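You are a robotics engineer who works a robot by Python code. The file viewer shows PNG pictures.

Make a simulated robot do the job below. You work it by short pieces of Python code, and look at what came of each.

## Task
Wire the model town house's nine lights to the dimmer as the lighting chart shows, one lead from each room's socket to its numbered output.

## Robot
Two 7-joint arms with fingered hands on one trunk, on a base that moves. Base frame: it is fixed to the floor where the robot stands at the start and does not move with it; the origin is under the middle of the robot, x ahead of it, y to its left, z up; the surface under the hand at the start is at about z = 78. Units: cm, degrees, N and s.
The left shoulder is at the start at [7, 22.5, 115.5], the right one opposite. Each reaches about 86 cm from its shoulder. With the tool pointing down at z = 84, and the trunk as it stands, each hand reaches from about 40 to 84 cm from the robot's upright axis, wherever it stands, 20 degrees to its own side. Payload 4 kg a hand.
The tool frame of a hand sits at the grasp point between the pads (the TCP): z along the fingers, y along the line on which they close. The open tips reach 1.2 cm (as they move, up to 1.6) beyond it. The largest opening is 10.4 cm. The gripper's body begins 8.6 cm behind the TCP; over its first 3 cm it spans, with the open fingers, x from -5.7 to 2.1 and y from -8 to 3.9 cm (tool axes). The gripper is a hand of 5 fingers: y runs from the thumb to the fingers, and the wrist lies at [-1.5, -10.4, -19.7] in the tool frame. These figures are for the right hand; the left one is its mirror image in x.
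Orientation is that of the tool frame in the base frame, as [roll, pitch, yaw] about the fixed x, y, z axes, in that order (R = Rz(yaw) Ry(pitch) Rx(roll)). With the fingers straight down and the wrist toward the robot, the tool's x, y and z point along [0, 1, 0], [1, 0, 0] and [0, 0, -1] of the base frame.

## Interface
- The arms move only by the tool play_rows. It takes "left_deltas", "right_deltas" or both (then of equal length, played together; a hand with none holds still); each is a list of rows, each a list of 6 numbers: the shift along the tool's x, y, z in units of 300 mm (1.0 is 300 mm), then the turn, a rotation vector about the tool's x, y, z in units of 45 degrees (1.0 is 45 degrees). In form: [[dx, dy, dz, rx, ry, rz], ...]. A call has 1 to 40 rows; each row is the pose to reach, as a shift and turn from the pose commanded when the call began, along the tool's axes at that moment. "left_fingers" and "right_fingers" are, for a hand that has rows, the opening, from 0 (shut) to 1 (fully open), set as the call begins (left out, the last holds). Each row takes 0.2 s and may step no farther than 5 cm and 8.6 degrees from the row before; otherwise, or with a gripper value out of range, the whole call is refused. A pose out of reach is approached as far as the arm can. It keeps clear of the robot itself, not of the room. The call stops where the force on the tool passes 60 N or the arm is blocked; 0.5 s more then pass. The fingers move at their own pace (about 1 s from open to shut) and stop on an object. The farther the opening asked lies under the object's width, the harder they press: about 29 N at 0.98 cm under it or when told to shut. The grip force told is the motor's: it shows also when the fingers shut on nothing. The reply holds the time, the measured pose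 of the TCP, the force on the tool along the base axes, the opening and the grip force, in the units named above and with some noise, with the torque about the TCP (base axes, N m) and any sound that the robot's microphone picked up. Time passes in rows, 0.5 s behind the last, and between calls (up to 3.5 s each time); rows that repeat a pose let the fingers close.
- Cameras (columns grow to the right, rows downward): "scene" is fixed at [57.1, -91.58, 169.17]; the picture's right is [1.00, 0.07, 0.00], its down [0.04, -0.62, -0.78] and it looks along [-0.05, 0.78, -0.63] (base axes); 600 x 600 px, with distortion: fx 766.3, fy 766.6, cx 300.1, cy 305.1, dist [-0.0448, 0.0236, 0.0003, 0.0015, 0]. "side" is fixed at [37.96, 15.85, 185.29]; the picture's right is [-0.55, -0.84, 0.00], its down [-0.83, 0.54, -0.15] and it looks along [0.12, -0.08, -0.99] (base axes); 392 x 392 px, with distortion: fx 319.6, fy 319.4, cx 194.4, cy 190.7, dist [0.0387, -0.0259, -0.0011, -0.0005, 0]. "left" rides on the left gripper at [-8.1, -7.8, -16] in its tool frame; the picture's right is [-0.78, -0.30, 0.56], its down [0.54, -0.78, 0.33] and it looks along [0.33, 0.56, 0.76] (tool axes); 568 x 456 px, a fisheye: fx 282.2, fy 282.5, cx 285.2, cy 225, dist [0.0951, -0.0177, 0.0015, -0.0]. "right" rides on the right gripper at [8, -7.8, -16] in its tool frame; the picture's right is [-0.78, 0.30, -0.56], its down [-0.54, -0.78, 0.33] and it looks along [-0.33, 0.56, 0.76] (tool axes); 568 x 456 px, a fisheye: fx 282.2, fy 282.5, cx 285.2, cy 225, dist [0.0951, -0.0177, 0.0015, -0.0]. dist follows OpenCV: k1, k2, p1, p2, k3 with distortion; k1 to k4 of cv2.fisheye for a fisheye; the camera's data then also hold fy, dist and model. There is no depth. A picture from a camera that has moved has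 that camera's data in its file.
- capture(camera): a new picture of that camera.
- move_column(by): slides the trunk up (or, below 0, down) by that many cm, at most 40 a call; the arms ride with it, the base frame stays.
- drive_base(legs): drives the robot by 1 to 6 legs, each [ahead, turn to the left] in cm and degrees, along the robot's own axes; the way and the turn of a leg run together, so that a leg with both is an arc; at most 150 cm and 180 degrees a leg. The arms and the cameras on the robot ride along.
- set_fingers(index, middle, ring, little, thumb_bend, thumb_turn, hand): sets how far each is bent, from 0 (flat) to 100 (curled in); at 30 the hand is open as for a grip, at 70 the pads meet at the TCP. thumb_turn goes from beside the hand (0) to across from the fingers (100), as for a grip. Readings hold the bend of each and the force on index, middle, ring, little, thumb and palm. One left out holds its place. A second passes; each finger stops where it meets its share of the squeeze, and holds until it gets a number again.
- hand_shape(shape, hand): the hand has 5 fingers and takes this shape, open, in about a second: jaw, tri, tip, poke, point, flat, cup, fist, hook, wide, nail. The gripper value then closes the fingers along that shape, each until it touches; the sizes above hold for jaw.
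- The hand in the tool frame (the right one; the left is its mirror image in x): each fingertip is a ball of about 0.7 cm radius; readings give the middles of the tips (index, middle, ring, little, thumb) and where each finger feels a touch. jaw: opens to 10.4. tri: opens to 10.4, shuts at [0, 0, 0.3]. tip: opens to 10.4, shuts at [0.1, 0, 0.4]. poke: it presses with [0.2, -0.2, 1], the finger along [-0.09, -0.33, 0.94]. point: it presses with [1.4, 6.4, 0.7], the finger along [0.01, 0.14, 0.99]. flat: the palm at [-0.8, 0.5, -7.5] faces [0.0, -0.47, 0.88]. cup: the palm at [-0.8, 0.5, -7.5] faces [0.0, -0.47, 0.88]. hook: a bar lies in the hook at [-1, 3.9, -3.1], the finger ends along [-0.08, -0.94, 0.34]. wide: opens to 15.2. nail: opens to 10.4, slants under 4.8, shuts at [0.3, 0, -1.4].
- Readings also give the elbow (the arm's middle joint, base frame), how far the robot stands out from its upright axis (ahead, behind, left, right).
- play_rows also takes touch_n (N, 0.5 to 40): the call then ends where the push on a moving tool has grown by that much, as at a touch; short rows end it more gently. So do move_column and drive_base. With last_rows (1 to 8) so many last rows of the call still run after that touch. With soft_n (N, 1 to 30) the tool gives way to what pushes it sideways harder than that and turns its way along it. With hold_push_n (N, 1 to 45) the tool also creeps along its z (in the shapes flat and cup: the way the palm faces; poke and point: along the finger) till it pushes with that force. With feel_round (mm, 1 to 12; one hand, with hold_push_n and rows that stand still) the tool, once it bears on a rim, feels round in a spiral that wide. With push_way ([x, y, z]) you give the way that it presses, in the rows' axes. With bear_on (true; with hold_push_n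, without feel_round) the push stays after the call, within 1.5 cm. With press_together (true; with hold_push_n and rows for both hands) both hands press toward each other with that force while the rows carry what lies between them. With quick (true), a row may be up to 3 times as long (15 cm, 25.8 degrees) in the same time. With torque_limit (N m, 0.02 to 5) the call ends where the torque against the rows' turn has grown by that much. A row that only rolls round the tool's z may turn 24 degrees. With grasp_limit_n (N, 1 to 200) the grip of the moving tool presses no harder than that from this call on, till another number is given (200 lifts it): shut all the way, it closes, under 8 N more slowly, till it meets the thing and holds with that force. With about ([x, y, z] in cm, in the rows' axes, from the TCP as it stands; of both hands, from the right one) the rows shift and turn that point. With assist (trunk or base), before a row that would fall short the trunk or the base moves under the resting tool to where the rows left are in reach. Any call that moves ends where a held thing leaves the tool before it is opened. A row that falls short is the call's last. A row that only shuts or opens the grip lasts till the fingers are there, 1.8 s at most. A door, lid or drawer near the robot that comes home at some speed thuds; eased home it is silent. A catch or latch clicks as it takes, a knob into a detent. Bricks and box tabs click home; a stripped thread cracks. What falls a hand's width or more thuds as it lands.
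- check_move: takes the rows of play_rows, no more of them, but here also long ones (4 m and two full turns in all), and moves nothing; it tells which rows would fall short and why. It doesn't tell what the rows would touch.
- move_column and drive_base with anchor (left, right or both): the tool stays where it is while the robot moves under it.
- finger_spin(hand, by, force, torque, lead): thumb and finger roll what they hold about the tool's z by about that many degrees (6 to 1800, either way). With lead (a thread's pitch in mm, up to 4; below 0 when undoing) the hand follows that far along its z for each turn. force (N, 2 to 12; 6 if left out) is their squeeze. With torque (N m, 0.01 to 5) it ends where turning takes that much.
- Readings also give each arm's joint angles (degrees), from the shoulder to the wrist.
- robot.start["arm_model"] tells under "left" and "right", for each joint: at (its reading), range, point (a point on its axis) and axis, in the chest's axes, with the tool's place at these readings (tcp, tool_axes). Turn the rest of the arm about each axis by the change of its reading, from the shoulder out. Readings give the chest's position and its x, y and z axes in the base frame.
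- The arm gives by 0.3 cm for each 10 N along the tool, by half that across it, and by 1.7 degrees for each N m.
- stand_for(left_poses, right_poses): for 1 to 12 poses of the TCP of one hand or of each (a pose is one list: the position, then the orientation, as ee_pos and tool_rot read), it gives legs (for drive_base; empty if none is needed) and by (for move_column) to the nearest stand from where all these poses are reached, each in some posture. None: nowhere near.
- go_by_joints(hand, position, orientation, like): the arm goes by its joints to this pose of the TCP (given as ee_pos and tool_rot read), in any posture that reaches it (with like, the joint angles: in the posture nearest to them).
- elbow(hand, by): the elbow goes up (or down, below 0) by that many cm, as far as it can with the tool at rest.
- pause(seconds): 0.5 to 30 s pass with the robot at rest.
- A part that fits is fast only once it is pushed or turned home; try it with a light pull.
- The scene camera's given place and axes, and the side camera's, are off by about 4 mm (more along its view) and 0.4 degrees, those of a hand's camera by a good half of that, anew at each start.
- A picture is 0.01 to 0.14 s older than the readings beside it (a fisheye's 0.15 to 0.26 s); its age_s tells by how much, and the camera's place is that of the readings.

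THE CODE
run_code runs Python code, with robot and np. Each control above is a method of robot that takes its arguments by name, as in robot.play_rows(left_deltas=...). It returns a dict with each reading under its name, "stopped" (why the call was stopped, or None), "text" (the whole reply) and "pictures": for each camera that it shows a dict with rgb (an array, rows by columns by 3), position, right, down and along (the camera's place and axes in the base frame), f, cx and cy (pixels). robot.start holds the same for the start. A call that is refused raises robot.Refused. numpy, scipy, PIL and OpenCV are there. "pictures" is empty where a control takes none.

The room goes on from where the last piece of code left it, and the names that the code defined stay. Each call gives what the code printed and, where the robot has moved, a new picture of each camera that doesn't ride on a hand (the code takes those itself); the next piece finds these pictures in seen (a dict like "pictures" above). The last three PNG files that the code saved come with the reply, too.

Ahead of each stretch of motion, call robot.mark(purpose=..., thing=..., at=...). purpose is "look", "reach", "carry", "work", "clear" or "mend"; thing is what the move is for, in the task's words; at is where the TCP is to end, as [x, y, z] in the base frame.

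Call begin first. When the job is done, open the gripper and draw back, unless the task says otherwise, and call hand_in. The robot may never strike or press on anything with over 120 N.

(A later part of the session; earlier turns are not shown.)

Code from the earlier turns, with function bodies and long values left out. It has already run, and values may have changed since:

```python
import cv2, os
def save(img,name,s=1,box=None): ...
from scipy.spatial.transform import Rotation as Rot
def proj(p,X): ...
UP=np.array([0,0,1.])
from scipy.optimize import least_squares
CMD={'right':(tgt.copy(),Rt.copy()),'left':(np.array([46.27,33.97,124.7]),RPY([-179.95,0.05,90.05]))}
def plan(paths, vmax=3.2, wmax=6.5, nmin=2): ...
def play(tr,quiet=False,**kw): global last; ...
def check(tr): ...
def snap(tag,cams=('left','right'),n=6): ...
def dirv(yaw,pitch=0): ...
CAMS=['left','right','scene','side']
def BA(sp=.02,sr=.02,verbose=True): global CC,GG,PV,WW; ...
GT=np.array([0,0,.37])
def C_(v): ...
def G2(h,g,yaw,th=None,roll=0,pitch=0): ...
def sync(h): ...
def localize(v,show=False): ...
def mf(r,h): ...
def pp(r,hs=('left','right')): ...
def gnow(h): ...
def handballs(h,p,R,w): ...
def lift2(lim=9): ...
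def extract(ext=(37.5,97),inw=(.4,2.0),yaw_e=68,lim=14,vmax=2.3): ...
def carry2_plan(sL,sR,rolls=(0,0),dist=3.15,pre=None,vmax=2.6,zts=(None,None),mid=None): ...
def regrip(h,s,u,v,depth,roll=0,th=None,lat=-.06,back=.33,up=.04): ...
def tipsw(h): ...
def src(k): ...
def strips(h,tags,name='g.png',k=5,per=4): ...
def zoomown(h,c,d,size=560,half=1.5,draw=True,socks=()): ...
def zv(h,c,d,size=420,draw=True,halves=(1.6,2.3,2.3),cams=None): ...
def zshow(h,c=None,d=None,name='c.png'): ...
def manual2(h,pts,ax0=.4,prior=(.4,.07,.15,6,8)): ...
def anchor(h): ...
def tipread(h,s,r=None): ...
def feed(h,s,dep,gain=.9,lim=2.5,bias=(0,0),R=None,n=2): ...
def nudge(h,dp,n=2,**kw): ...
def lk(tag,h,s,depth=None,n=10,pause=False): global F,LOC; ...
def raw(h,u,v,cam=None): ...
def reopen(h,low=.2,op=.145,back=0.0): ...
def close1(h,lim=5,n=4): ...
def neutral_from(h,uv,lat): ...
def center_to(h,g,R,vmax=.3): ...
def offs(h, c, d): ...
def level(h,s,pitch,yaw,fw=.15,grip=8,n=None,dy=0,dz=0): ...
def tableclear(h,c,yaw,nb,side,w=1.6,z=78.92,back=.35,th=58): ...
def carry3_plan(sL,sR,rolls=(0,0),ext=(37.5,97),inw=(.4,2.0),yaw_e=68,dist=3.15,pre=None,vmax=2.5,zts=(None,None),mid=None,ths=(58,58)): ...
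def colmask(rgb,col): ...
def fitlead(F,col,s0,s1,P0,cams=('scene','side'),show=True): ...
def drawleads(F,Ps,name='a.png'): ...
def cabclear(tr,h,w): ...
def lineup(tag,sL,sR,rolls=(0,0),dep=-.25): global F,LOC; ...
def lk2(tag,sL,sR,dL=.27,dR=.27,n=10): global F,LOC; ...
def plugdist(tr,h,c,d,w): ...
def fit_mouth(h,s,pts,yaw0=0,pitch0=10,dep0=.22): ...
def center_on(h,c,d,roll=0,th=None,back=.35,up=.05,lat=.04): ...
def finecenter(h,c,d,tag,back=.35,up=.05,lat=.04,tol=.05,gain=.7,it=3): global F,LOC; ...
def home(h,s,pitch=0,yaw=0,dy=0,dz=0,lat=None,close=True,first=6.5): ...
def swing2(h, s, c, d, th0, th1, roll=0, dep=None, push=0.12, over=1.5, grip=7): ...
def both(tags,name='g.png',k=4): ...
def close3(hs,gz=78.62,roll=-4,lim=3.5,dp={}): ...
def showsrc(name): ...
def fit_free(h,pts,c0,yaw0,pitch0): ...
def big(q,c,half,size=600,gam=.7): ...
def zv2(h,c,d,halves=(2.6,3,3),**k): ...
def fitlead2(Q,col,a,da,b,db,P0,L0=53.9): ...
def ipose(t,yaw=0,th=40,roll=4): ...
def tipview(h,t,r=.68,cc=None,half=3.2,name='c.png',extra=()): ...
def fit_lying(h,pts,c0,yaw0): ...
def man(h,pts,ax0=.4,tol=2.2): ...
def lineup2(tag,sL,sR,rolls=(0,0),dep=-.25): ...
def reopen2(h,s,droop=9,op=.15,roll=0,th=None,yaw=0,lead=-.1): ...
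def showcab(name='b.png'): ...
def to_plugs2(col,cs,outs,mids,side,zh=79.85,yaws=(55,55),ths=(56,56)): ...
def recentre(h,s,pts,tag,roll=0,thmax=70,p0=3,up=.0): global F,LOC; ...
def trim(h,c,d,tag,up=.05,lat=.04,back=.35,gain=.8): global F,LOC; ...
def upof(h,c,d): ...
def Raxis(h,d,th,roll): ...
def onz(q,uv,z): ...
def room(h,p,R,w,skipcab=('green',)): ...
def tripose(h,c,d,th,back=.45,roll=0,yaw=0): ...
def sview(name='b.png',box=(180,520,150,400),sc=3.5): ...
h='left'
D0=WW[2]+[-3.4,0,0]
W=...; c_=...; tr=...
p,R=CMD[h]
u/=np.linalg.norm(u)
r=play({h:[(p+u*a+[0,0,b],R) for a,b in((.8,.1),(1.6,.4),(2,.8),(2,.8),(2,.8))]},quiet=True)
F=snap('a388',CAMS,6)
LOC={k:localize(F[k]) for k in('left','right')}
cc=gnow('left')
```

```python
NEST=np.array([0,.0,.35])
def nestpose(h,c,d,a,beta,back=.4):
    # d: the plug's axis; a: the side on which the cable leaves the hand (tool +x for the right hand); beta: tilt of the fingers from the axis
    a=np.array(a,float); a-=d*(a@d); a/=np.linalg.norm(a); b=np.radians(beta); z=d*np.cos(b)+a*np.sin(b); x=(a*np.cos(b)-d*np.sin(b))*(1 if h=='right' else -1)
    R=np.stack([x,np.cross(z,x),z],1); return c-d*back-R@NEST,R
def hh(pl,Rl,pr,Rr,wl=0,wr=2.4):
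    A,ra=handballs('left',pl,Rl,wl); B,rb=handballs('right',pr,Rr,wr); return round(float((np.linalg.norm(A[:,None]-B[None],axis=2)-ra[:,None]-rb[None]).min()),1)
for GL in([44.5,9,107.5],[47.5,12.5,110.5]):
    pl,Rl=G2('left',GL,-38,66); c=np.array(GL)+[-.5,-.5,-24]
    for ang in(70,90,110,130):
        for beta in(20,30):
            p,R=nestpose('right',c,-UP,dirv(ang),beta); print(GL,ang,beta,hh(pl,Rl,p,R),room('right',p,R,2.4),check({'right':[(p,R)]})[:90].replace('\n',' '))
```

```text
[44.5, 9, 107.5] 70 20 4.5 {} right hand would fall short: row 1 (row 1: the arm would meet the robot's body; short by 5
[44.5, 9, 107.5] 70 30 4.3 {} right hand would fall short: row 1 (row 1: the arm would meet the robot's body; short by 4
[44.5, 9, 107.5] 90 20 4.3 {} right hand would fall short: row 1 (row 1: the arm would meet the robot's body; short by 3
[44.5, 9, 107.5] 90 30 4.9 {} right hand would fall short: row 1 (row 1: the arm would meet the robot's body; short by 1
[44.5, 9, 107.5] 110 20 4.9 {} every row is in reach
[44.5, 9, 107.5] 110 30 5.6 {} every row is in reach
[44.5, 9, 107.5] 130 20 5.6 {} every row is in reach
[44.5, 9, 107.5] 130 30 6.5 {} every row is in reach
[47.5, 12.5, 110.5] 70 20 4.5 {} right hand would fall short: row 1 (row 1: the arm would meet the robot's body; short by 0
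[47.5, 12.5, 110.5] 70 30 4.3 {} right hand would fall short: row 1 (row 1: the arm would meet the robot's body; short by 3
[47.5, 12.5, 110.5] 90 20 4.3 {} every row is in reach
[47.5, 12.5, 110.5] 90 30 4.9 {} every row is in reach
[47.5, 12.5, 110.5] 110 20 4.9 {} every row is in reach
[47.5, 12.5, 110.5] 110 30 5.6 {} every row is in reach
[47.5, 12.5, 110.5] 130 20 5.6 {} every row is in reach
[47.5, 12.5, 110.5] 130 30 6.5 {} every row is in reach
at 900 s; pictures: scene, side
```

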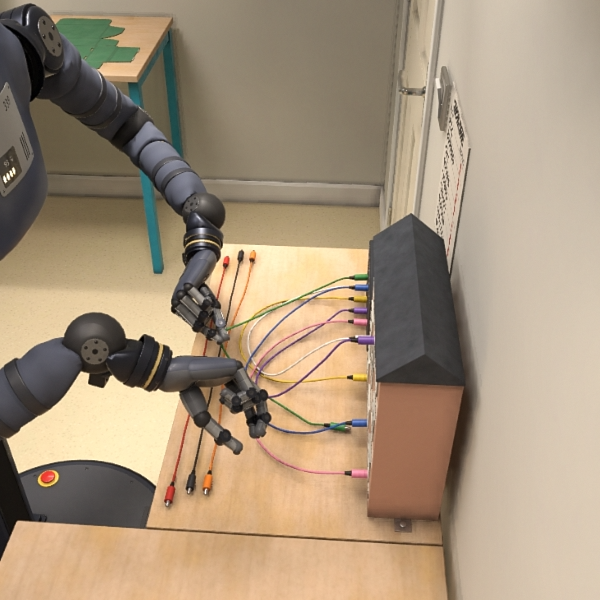

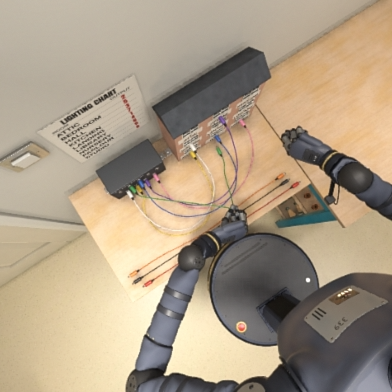

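```python
h='left'
W={h:[G2(h,[40.9,2.8,96],-43,62),G2(h,[43.6,7,103.5],-40,64),G2(h,[47,12,109.7],-38,66)]}
tr=plan(W,vmax=1.7,wmax=5); tr[h]+=[tr[h][-1]]; c_=check(tr); print(len(tr[h]),c_,[round(np.linalg.norm(p+R@GT-D0),1) for p,R in tr[h]]); assert 'every row' in c_
robot.mark(purpose='mend',thing='lift the green cable till its fallen plug dangles',at=list(tr[h][-1][0]))
r=play(tr,quiet=True,touch_n=3.5); pp(r,[h]); print(r['left_joint angles'],r['left_elbow'])
F=snap('a389',CAMS,2); sview(box=(120,500,150,400),sc=3)
```

```text
20 every row is in reach [np.float64(31.1), np.float64(31.0), np.float64(30.8), np.float64(30.5), np.float64(30.3), np.float64(30.1), np.float64(30.0), np.float64(29.8), np.float64(29.7), np.float64(29.6), np.float64(29.5), np.float64(29.5), np.float64(29.5), np.float64(29.6), np.float64(29.6), np.float64(29.7), np.float64(29.8), np.float64(29.9), np.float64(30.0), np.float64(30.0)]
left pos [46.94, 12.32, 109.86] w 0.01 g 5.0 ff 0.0 0.0 ang None tips [-0.23, 0.2, 0.35] [0.01, -0.62, 0.27] F [0.9, 0.3, -1.3] None
[28.9, 62.1, -33.0, 121.8, -63.8, 44.8, 55.3] [16.21, 51.27, 113.82]
at 912 s; pictures: scene, side, b.png
```

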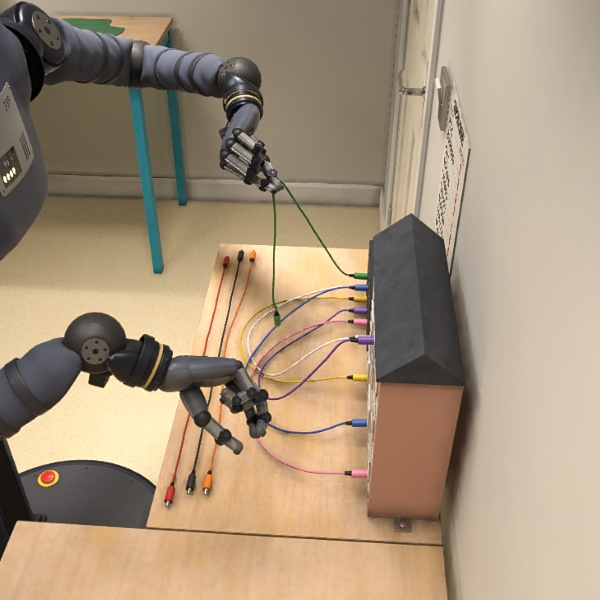

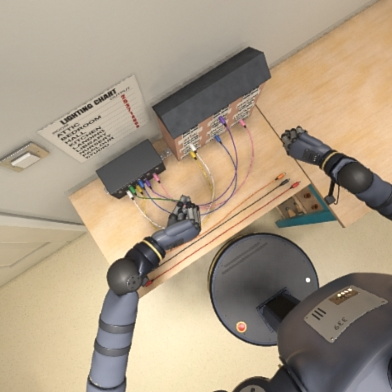

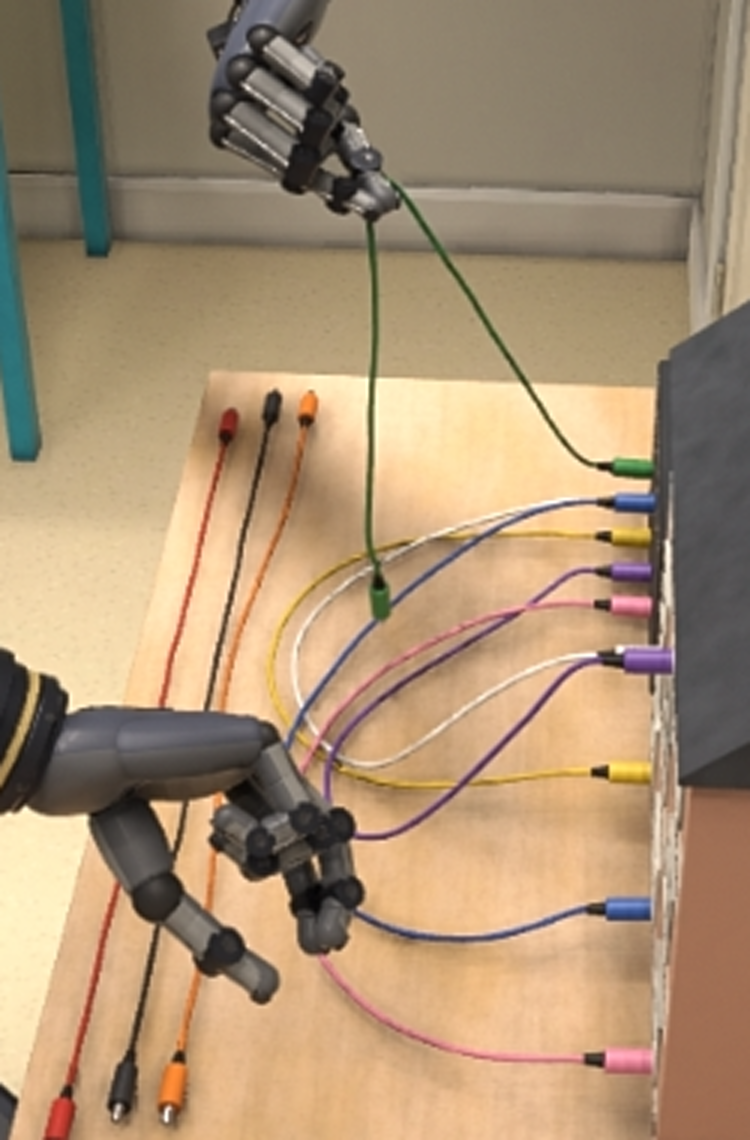

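```python
F=snap('a390',CAMS,4); LOC={k:localize(F[k],True) for k in('left','right')}
c0=np.array([47.3,11.5,85.5]); d0=-UP
save(np.hstack([big(LOC['left'][0],c0,8,500),big(C_(F['scene']),c0,6,500),big(C_(F['side']),c0,12,500)]),'d.png')
save(np.hstack([F['left']['rgb'],F['right']['rgb']]),'e.png'); print(proj(LOC['left'][0],c0),proj(C_(F['scene']),c0))
```

```text
localize right [-0.03 -0.01 -0.03  0.01 -0.02 -0.01] 4 pts, median err 0.14 max 0.2
[536.82392864 171.22094354] [277.36354085 312.20088487]
at 912 s; pictures: d.png, e.png
```

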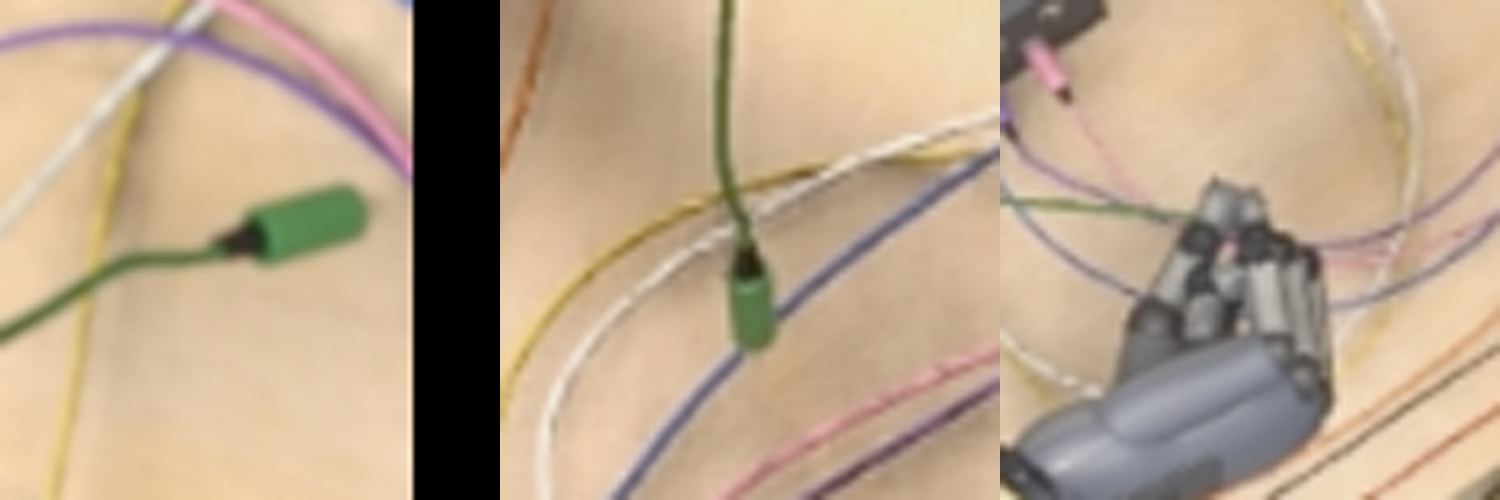

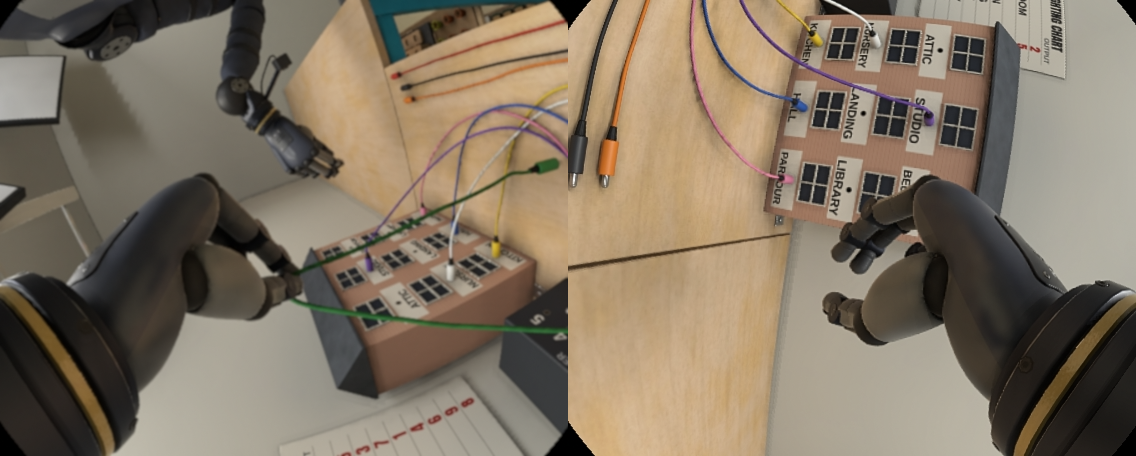

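```python
MV={}
def camq(cam): return LOC[cam][0] if cam in('left','right') else C_(F[cam])
def mv(c,d,cams=('right','left','scene'),halves=(2.4,3,3),size=420,name='c.png'):
    top=[];bot=[]
    for cam,half in zip(cams,halves):
        q=camq(cam); uv=proj(q,c); m=int(np.linalg.norm(proj(q,c+np.array(q['right'])*half)-uv))+1; u0,v0=int(uv[0])-m,int(uv[1])-m; k=size/(2*m)
        I=cv2.copyMakeBorder(q['rgb'],300,300,300,300,cv2.BORDER_CONSTANT)[v0+300:v0+300+2*m,u0+300:u0+300+2*m].astype(float)
        if I.shape[:2]!=(2*m,2*m) or I.max()==0: top.append(np.zeros((size,size,3),np.uint8)); bot.append(top[-1]); continue
        Y=I.mean(2,keepdims=True); A=np.clip(((Y/np.percentile(Y,98))**.6*210)*(1+(I/(Y+3)-1)*1.35),0,255).astype(np.uint8)
        im=cv2.resize(A,(size,size),interpolation=cv2.INTER_CUBIC); top.append(im.copy()); MV[cam]=(q,u0,v0,k)
        e1=np.cross(d,[.3,.5,.81]); e1/=np.linalg.norm(e1); e2=np.cross(d,e1); an=np.linspace(0,2*np.pi,24)[:,None]; ring=np.cos(an)*e1+np.sin(an)*e2
        for s0,r0,s1,r1 in((-1.2,.57,1.2,.57),(-2.2,.24,-1.2,.4),(1.2,.26,2.15,.26)):
            pl=proj(q,np.vstack([c+d*s0+ring*r0,c+d*s1+ring*r1])); cv2.polylines(im,[np.round(cv2.convexHull(((pl-[u0,v0]+.5)*k-.5).astype(np.float32))).astype(np.int32)],True,(0,255,255),1)
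        P=[((proj(q,c+d*s)-[u0,v0]+.5)*k-.5).round(0).astype(int).tolist() for s in(-2.2,-1.2,1.2,2.15)]
        for p in P: cv2.drawMarker(im,tuple(p),(255,255,0),0,8,1)
        print('  ',cam,'relief end, rear, front, tip:',P); bot.append(im)
    save(np.vstack([np.hstack(top),np.hstack(bot)]),name)
def mfit(pts,c0,d0,sc=1.5,sd=.4):
    e1=np.cross(d0,[.3,.5,.81]); e1/=np.linalg.norm(e1); e2=np.cross(d0,e1)
    def par(x): d=d0+e1*x[3]+e2*x[4]; return c0+x[:3],d/np.linalg.norm(d)
    def f(x):
        c,d=par(x); e=[]
        for cam,s,u,v,sg in pts:
            qq,u0,v0,k=MV[cam]; e+=list((((proj(qq,c+d*s)-[u0,v0]+.5)*k-.5)-[u,v])/sg)
        return np.r_[e,x/np.array([sc,sc,sc,sd,sd])]
    s=least_squares(f,np.zeros(5)); c,d=par(s.x); print('res',s.fun.round(1),'c',c.round(2),'d',d.round(2)); return c,d
c0=np.array([47.3,11.3,84.3]); mv(c0,-UP,('left','scene'),(3.5,3.5))
```

```text
left relief end, rear, front, tip: [[92, 277], [151, 249], [284, 187], [333, 164]]
   scene relief end, rear, front, tip: [[216, 119], [217, 164], [219, 271], [220, 312]]
at 912 s; pictures: c.png
```

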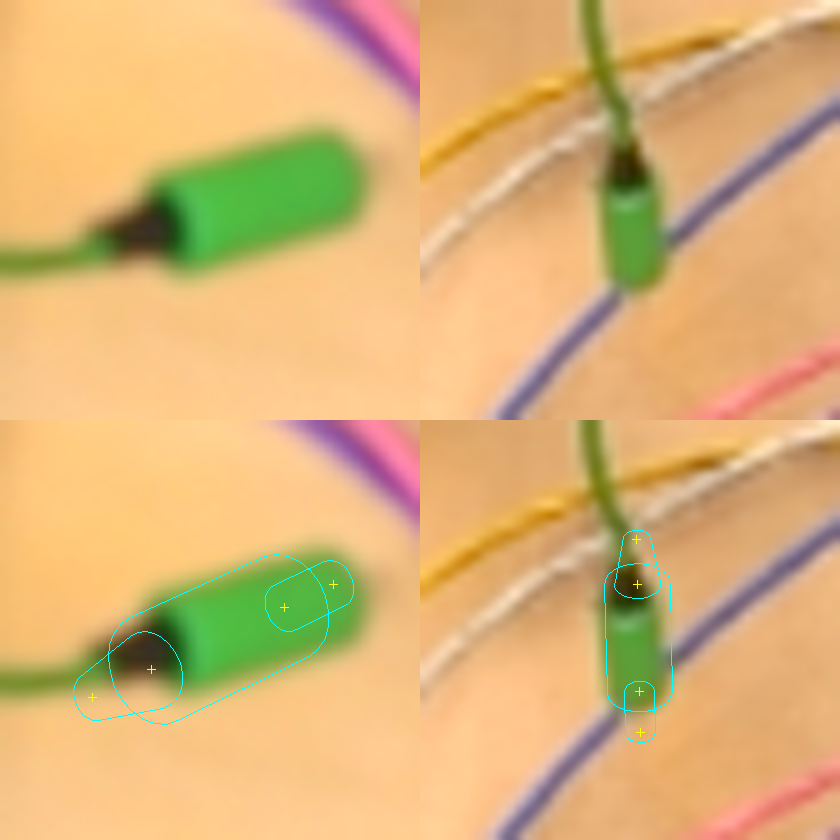

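```python
cG,dG=mfit([('left',-2.2,106,243,5),('left',-1.2,178,222,4),('left',1.2,327,181,5),('scene',-2.2,205,145,5),('scene',-1.2,209,184,4),('scene',1.2,217,271,4)],c0,-UP)
mv(cG,dG,('left','scene'),(3.5,3.5))
h='right'; sync(h); pl,Rl=CMD['left']
tail=np.linspace(cG-dG*2.2,gnow('left')+[-.3,0,-.8],30)
def tailclear(p,R,w):
    P,rr=handballs('right',p,R,w); return round(float((np.linalg.norm(P[:,None]-tail[None],axis=2)-rr[:,None]-.17).min()),2)
for ang in(100,115,130):
    for beta in(10,20,30):
        p,R=nestpose('right',cG,dG,dirv(ang),beta); print(ang,beta,'hands',hh(pl,Rl,p,R),'tail',tailclear(p,R,3),room('right',p,R,3),check({'right':[(p,R)]})[:60].replace('\n',' '))
```

```text
res [-0.  -0.  -0.7  0.3  0.9 -0.5 -0.2 -0.5 -0.2 -0.5  0.5  1.  -0.1  0.1 -0.3 -0.1 -0.4] c [47.2  11.48 83.89] d [ 0.05  0.14 -0.99]
   left relief end, rear, front, tip: [[69, 261], [139, 241], [295, 197], [353, 180]]
   scene relief end, rear, front, tip: [[214, 132], [218, 172], [229, 265], [233, 301]]
100 10 hands 7.2 tail 0.96 {} every row is in reach
100 20 hands 7.4 tail 1.4 {} every row is in reach
100 30 hands 8.8 tail 1.81 {} every row is in reach
115 10 hands 8.3 tail 0.83 {} every row is in reach
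115 20 hands 8.4 tail 1.38 {} every row is in reach
115 30 hands 9.8 tail 1.81 {} every row is in reach
130 10 hands 9.3 tail 0.59 {} every row is in reach
130 20 hands 9.4 tail 1.35 {} every row is in reach
130 30 hands 10.7 tail 1.8 {} every row is in reach
at 912 s; pictures: scene, side, c.png
```

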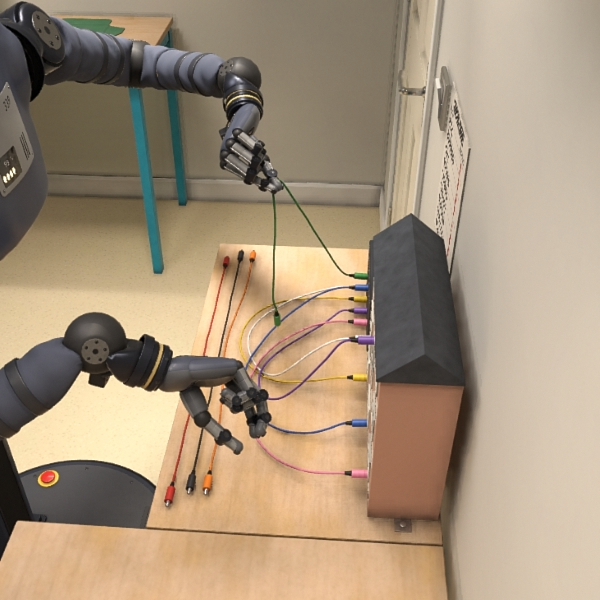

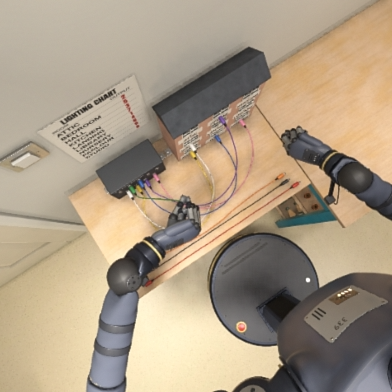

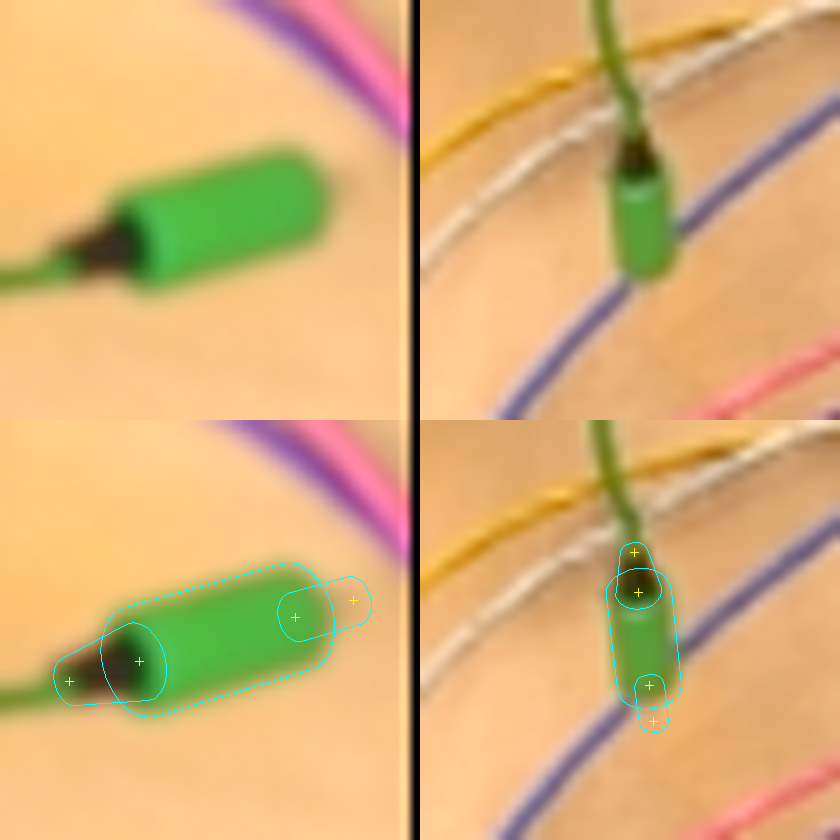

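```python
pN,RN=nestpose('right',cG,dG,dirv(115),14); p0,R0=CMD[h]
from scipy.spatial.transform import Slerp
SL=Slerp([0,1],Rot.from_matrix([R0,RN])); print(np.degrees(Rot.from_matrix(R0.T@RN).magnitude()))
W={h:[(np.array([45.5,-15,98.]),SL(.4).as_matrix()),(np.array([46,-2,94.5]),SL(.85).as_matrix()),(pN-RN[:,0]*4.5+[0,0,2],RN),(pN-RN[:,0]*2.2,RN)]}
tr=plan(W,vmax=3,wmax=6.5); tr[h]+=[tr[h][-1]]*2; c_=check(tr); print(len(tr[h]),c_)
print([(hh(pl,Rl,p,R),tailclear(p,R,3),room(h,p,R,3)) for p,R in tr[h]]); assert 'every row' in c_
robot.mark(purpose='mend',thing='take the dangling green plug with thumb and two fingers',at=list(pN))
r=play(tr,quiet=True,right_fingers=.3,grasp_limit_n=6); pp(r,[h]); print(r['right_fingertips'],r['right_joint angles'])
F=snap('a391',CAMS,4); LOC={k:localize(F[k],True) for k in('left','right')}
mv(cG,dG,halves=(3.2,3.5,3.5))
```

```text
72.92621128754661
21 every row is in reach
[(29.7, 29.17, {}), (28.5, 28.14, {}), (26.9, 26.91, {}), (25.3, 25.5, {}), (23.6, 23.96, {}), (21.8, 22.3, {}), (20.0, 20.54, {}), (18.2, 18.71, {}), (16.6, 16.84, {}), (15.0, 14.66, {}), (13.7, 12.53, {}), (12.7, 10.48, {}), (11.6, 8.64, {}), (10.4, 7.05, {}), (9.5, 5.78, {}), (9.0, 4.77, {}), (8.8, 4.02, {}), (8.8, 3.22, {}), (9.0, 2.82, {}), (9.0, 2.82, {}), (9.0, 2.82, {})]
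right pos [48.26, 9.36, 83.89] w 3.12 g 0.0 ff 0.0 0.1 ang None tips [0.86, 2.21, 0.35] [0.0, -2.31, 0.28] F [0.01, -0.41, -0.46] None
[[0.86, 2.21, 0.35], [-0.79, 2.27, 0.31], [-2.46, -0.68, -5.53], [-3.62, -0.72, -6.22], [0.0, -2.31, 0.28]] [20.9, 9.1, -48.5, 93.0, 19.9, -52.9, 30.6]
  localize right [ 0.03 -0.02  0.01 -0.04  0.02 -0.05] 10 pts, median err 0.21 max 0.6
   right relief end, rear, front, tip: [[251, 163], [233, 188], [198, 239], [186, 256]]
   left relief end, rear, front, tip: [[66, 262], [135, 242], [291, 197], [349, 181]]
   scene relief end, rear, front, tip: [[214, 132], [218, 172], [229, 265], [233, 301]]
at 916 s; pictures: scene, side, c.png
```

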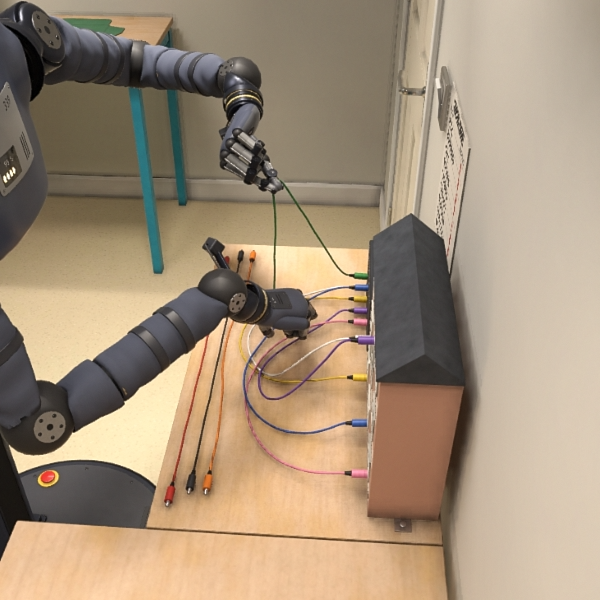

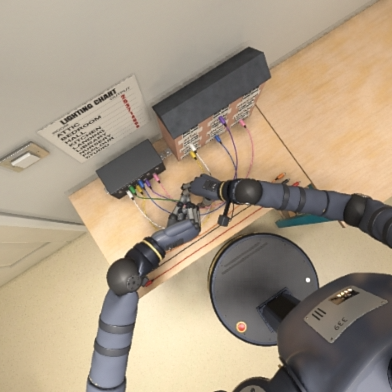

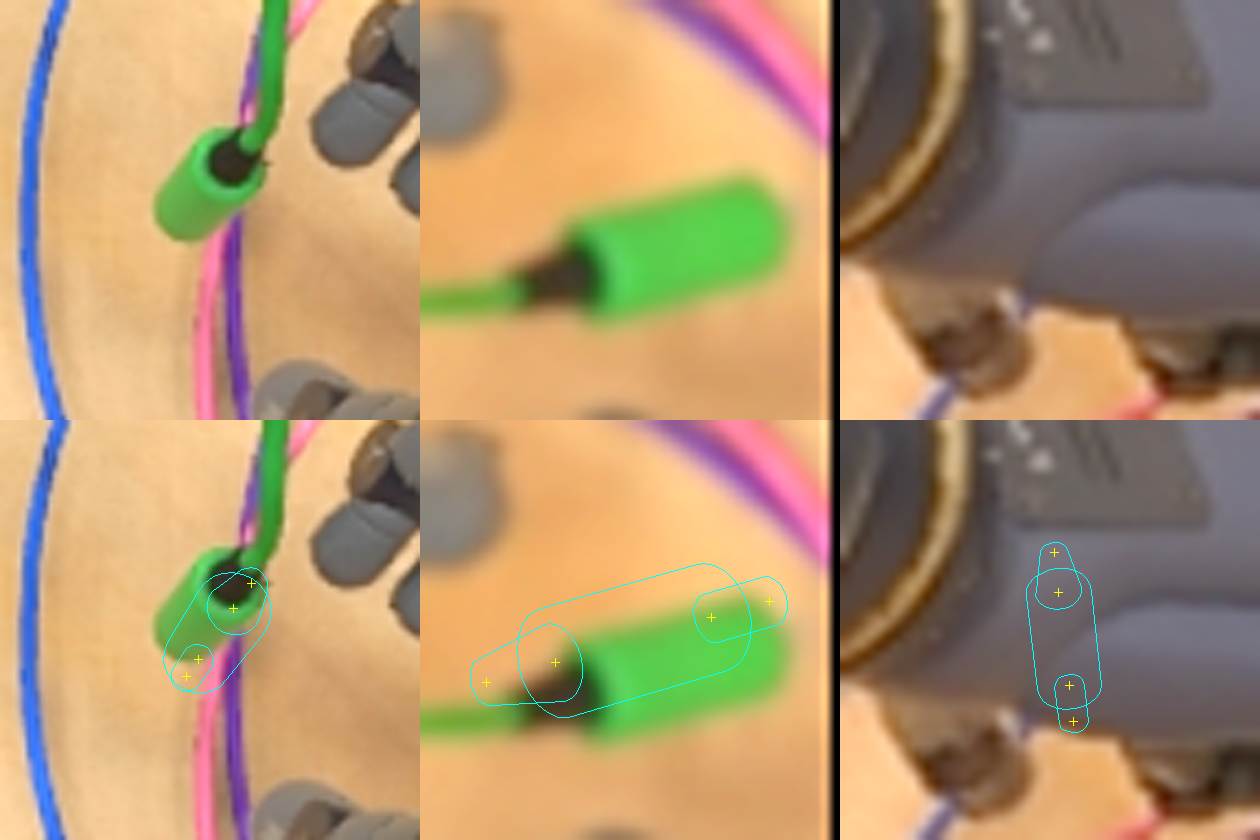

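```python
def greenblob(q,c,half=3.5):
    uv=proj(q,c); m=int(np.linalg.norm(proj(q,c+np.array(q['right'])*half)-uv)); M=colmask(q['rgb'],'green')>.5
    K=np.zeros_like(M); K[max(0,int(uv[1])-m):int(uv[1])+m,max(0,int(uv[0])-m):int(uv[0])+m]=1
    E=cv2.erode((M&K).astype(np.uint8),np.ones((6,6),np.uint8)); yy,xx=np.nonzero(E); return np.array([xx.mean(),yy.mean()]).round(1) if len(xx) else None
print([greenblob(LOC[k][0],cG) for k in('left','right')])
for i in range(3):
    last=robot.pause(seconds=.5); F=snap('a392',('left','right'),2)|{k:F[k] for k in('scene','side')}; LOC={k:localize(F[k]) for k in('left','right')}
    print(last['t'],[greenblob(LOC[k][0],cG) for k in('left','right')],last['left_ee_pos'])
mv(cG,dG,('right','left'),halves=(3.2,3.5))
```

```text
[None, None]
916.7 [None, None] [46.91, 12.31, 109.83]
917.2 [None, None] [46.91, 12.31, 109.84]
917.7 [None, None] [46.91, 12.31, 109.83]
   right relief end, rear, front, tip: [[250, 161], [232, 186], [197, 236], [185, 253]]
   left relief end, rear, front, tip: [[66, 263], [135, 243], [291, 198], [349, 181]]
at 918 s; pictures: scene, side, c.png
```

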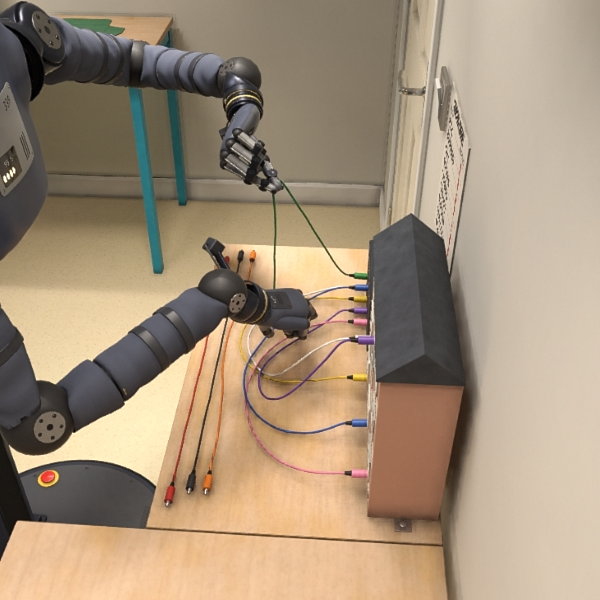

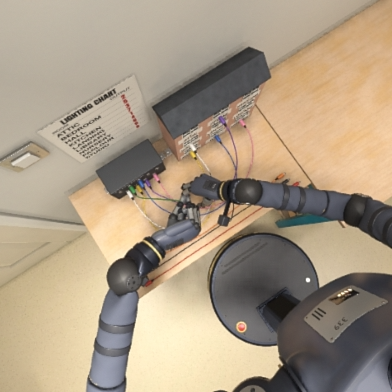

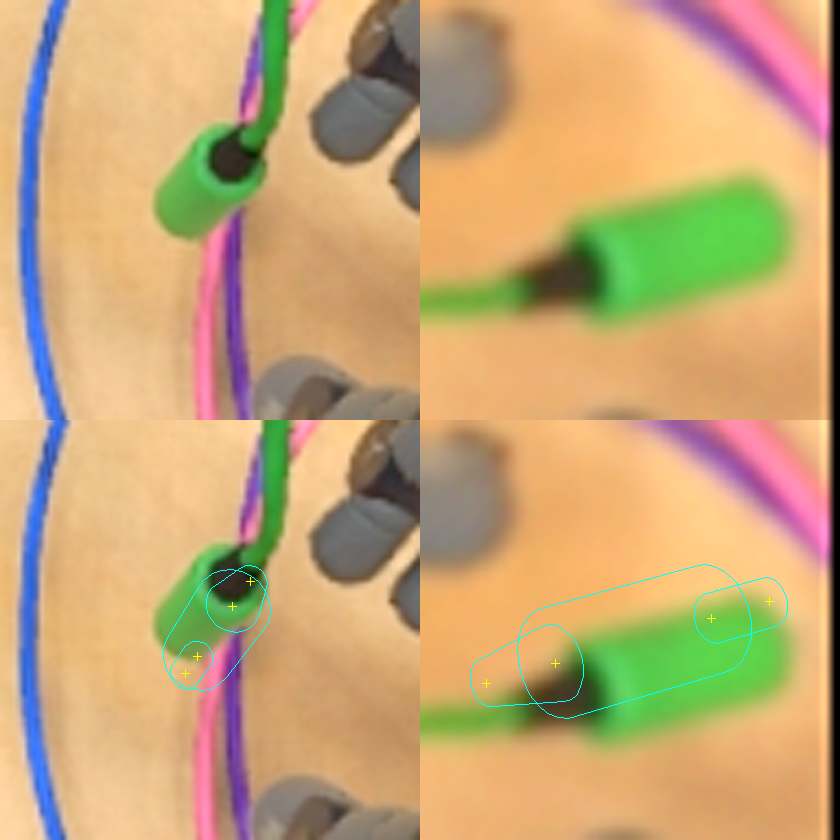

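```python
cG,dG=mfit([('right',-2.2,250,136,4),('right',-1.2,230,159,2),('right',1.2,185,207,3),('left',-2.2,108,290,6),('left',-1.2,175,270,5),('left',1.2,331,228,6)],cG,dG)
def tipsw(h):
    q,pt,Rt=LOC[h]; return pt+np.array(last[h+'_fingertips'])[[0,1,4]]@Rt.T
def mvt(c,d,h,cams,halves,size=420,name='c.png'):
    import PIL.Image
    mv(c,d,cams,halves,size,name); im=np.array(PIL.Image.open(name).convert('RGB'))
    for j,cam in enumerate(cams):
        if cam not in MV: continue
        q,u0,v0,k=MV[cam]
        for T in tipsw(h):
            uv=(proj(q,T)-[u0,v0]+.5)*k-.5; rr=np.linalg.norm(proj(q,T+np.array(q['right'])*.68)-proj(q,T))*k
            if -50<uv[0]<size+50: cv2.circle(im,(int(uv[0])+size*j,int(uv[1])+size),int(rr),(255,0,255),1)
    save(im,name)
mvt(cG,dG,'right',('right','left'),(4,6),520)
q,pt,Rt=LOC['right']; print('in tool',(Rt.T@(cG-pt)).round(2),(Rt.T@dG).round(2))
```

```text
res [-0.4  0.1 -1.   0.5  0.6  0.3 -1.2  1.  -0.4  1.   0.9 -0.1  0.2  0.3 -0.1 -0.1 -0.1] c [47.49 11.92 83.79] d [ 0.03  0.19 -0.98]
   right relief end, rear, front, tip: [[307, 217], [287, 240], [245, 289], [231, 305]]
   left relief end, rear, front, tip: [[145, 299], [202, 282], [331, 245], [379, 231]]
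in tool [2.53 0.31 1.08] [-0.19  0.01  0.98]
at 918 s; pictures: c.png
```

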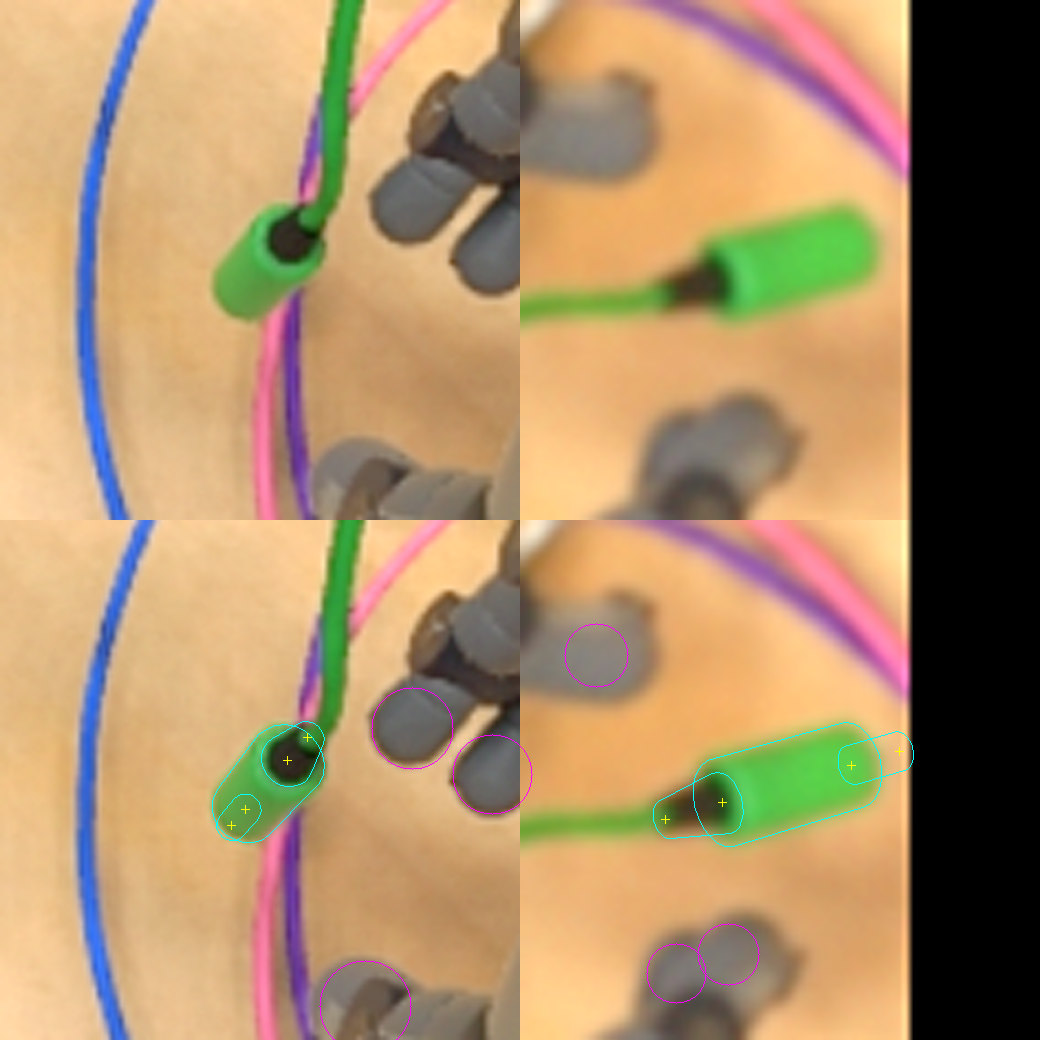

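```python
q,pt,Rt=LOC[h]; p,R=CMD[h]; dp=Rt@np.array([2.58,.28,.2])
r=play({h:[(p+dp*a,R) for a in(.15,.4,.7,.92,1,1,1)]},quiet=True,right_fingers=.24); pp(r,[h])
F=snap('a394',('left','right'),3)|{k:F[k] for k in('scene','side')}; LOC={k:localize(F[k],True) for k in('left','right')}
mvt(cG,dG,'right',('right','left'),(3,5),520); q,pt,Rt=LOC['right']; print('in tool',(Rt.T@(cG-pt)).round(2),(Rt.T@dG).round(2))
```

```text
right pos [47.35, 11.77, 84.57] w 2.53 g 0.1 ff 0.0 0.1 ang None tips [0.77, 2.04, 0.38] [-0.02, -2.0, 0.34] F [-0.31, 0.25, 0.17] None
  localize right [ 0.    0.01 -0.06 -0.02  0.02 -0.03] 8 pts, median err 0.19 max 0.5
   right relief end, rear, front, tip: [[342, 215], [305, 241], [230, 293], [204, 311]]
   left relief end, rear, front, tip: [[126, 313], [193, 294], [343, 250], [399, 234]]
in tool [-0.12  0.12  0.81] [-0.19  0.01  0.98]
at 919 s; pictures: scene, side, c.png
```

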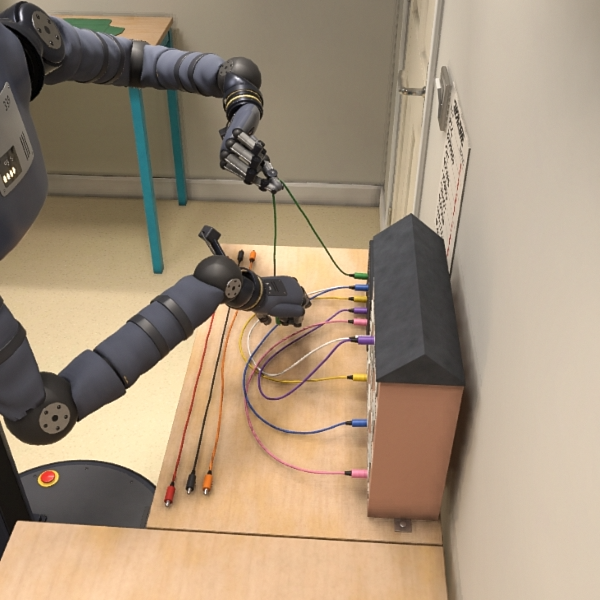

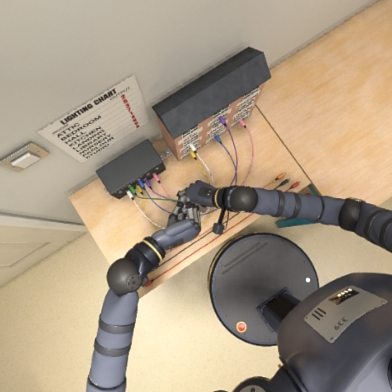

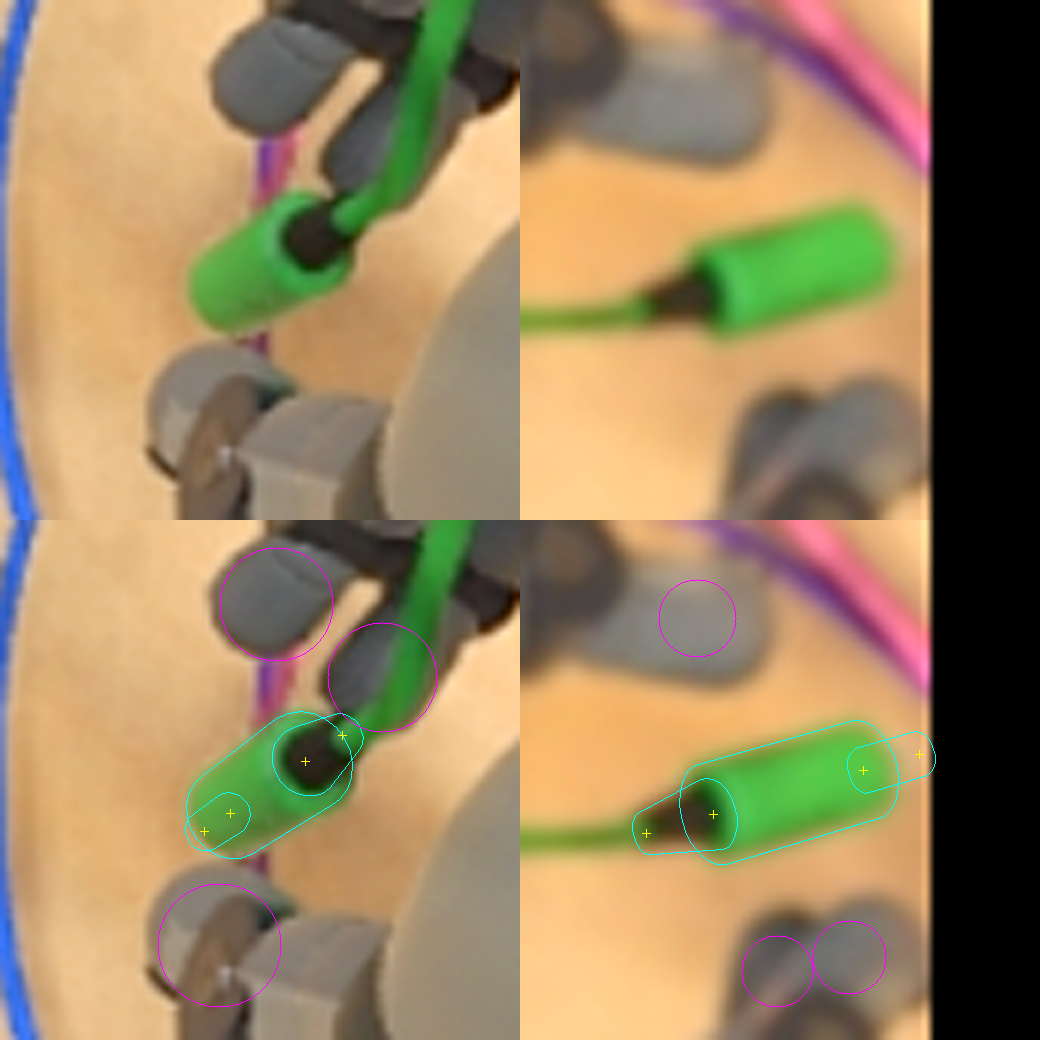

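```python
p,R=CMD[h]; p1=p+R@np.array([0,0,-.22])
r=play({h:[(p1,R)]*6},quiet=True,right_fingers=0.0,grasp_limit_n=10); pp(r,[h]); print(r['right_finger forces'],r['right_fingertips'],r.get('right_touch'))
F=snap('a395',('left','right'),3)|{k:F[k] for k in('scene','side')}; LOC={k:localize(F[k],True) for k in('left','right')}
mvt(cG,dG,'right',('right','left'),(2.4,4),520)
```

```text
right pos [47.4, 11.61, 84.81] w 0.25 g 7.6 ff 3.3 6.6 ang [15, -1] tips [0.95, 0.51, 0.41] [0.14, -1.07, 0.33] F [-0.12, -0.13, 0.04] None
[3.3, 4.2, 0.1, 0.0, 6.6, 0.1] [[0.95, 0.51, 0.41], [-0.8, 0.76, 0.38], [-2.55, -0.71, -6.02], [-3.58, -0.79, -6.67], [0.14, -1.07, 0.33]] [[0.45, 0.32, 0.35], [-0.57, 0.4, 0.55], None, None, [-0.03, -0.58, 0.31]]
  localize right [-0.03  0.04  0.02 -0.02 -0.02  0.01] 8 pts, median err 0.22 max 0.4
   right relief end, rear, front, tip: [[360, 199], [315, 231], [222, 296], [190, 318]]
   left relief end, rear, front, tip: [[95, 316], [177, 292], [363, 238], [432, 218]]
at 921 s; pictures: scene, side, c.png
```

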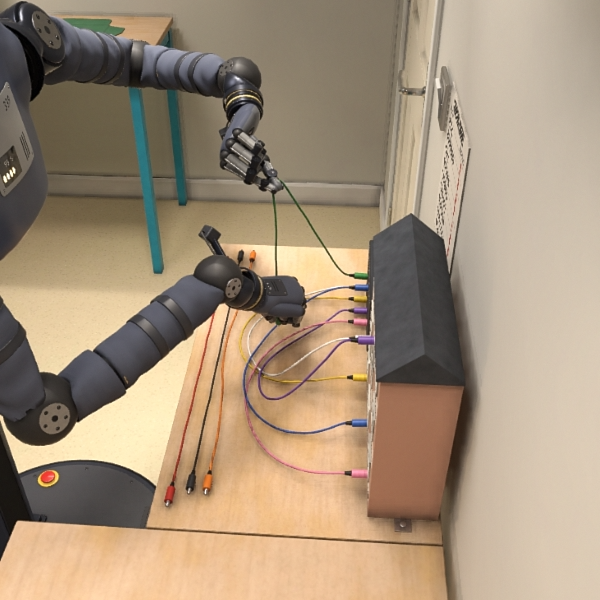

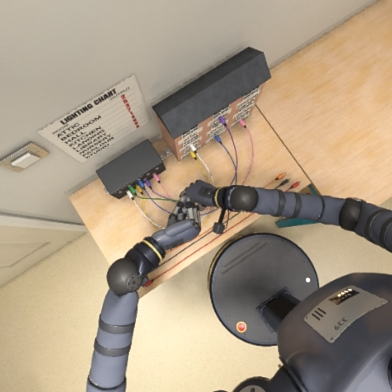

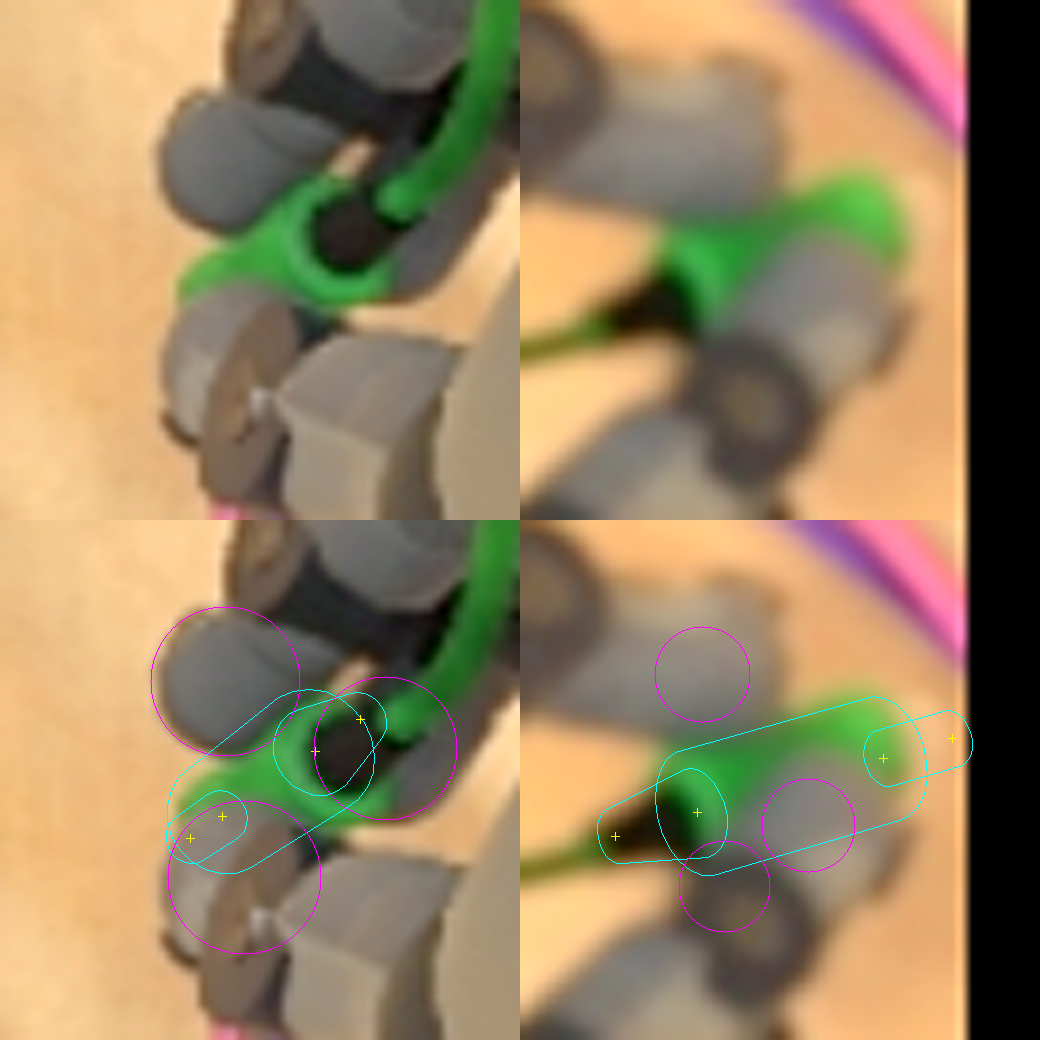

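```python
h='left'; p,R=CMD[h]
robot.mark(purpose='clear',thing='let go of the green cable',at=list(p+[0,0,-3]))
r=play({h:[(p+np.array([0,0,-3.])*a,R) for a in(.2,.5,.8,1,1,1)]},quiet=True,left_fingers=.9); pp(r,[h]); print(r['right_finger forces'])
F=snap('a396',CAMS,3); LOC={k:localize(F[k]) for k in('left','right')}
cc=gnow('left')+R@[0,-4,0]; save(np.hstack([big(LOC['left'][0],cc,6,600),big(C_(F['scene']),cc,8,600)]),'d.png')
```

```text
left pos [46.83, 12.2, 106.86] w 9.43 g 0.0 ff 0.0 0.1 ang None tips [0.03, 5.25, 0.44] [-0.01, -5.53, 0.34] F [-0.17, 0.35, 0.06] None
[3.1, 5.7, 0.0, 0.0, 6.4, 0.0]
at 922 s; pictures: scene, side, d.png
```

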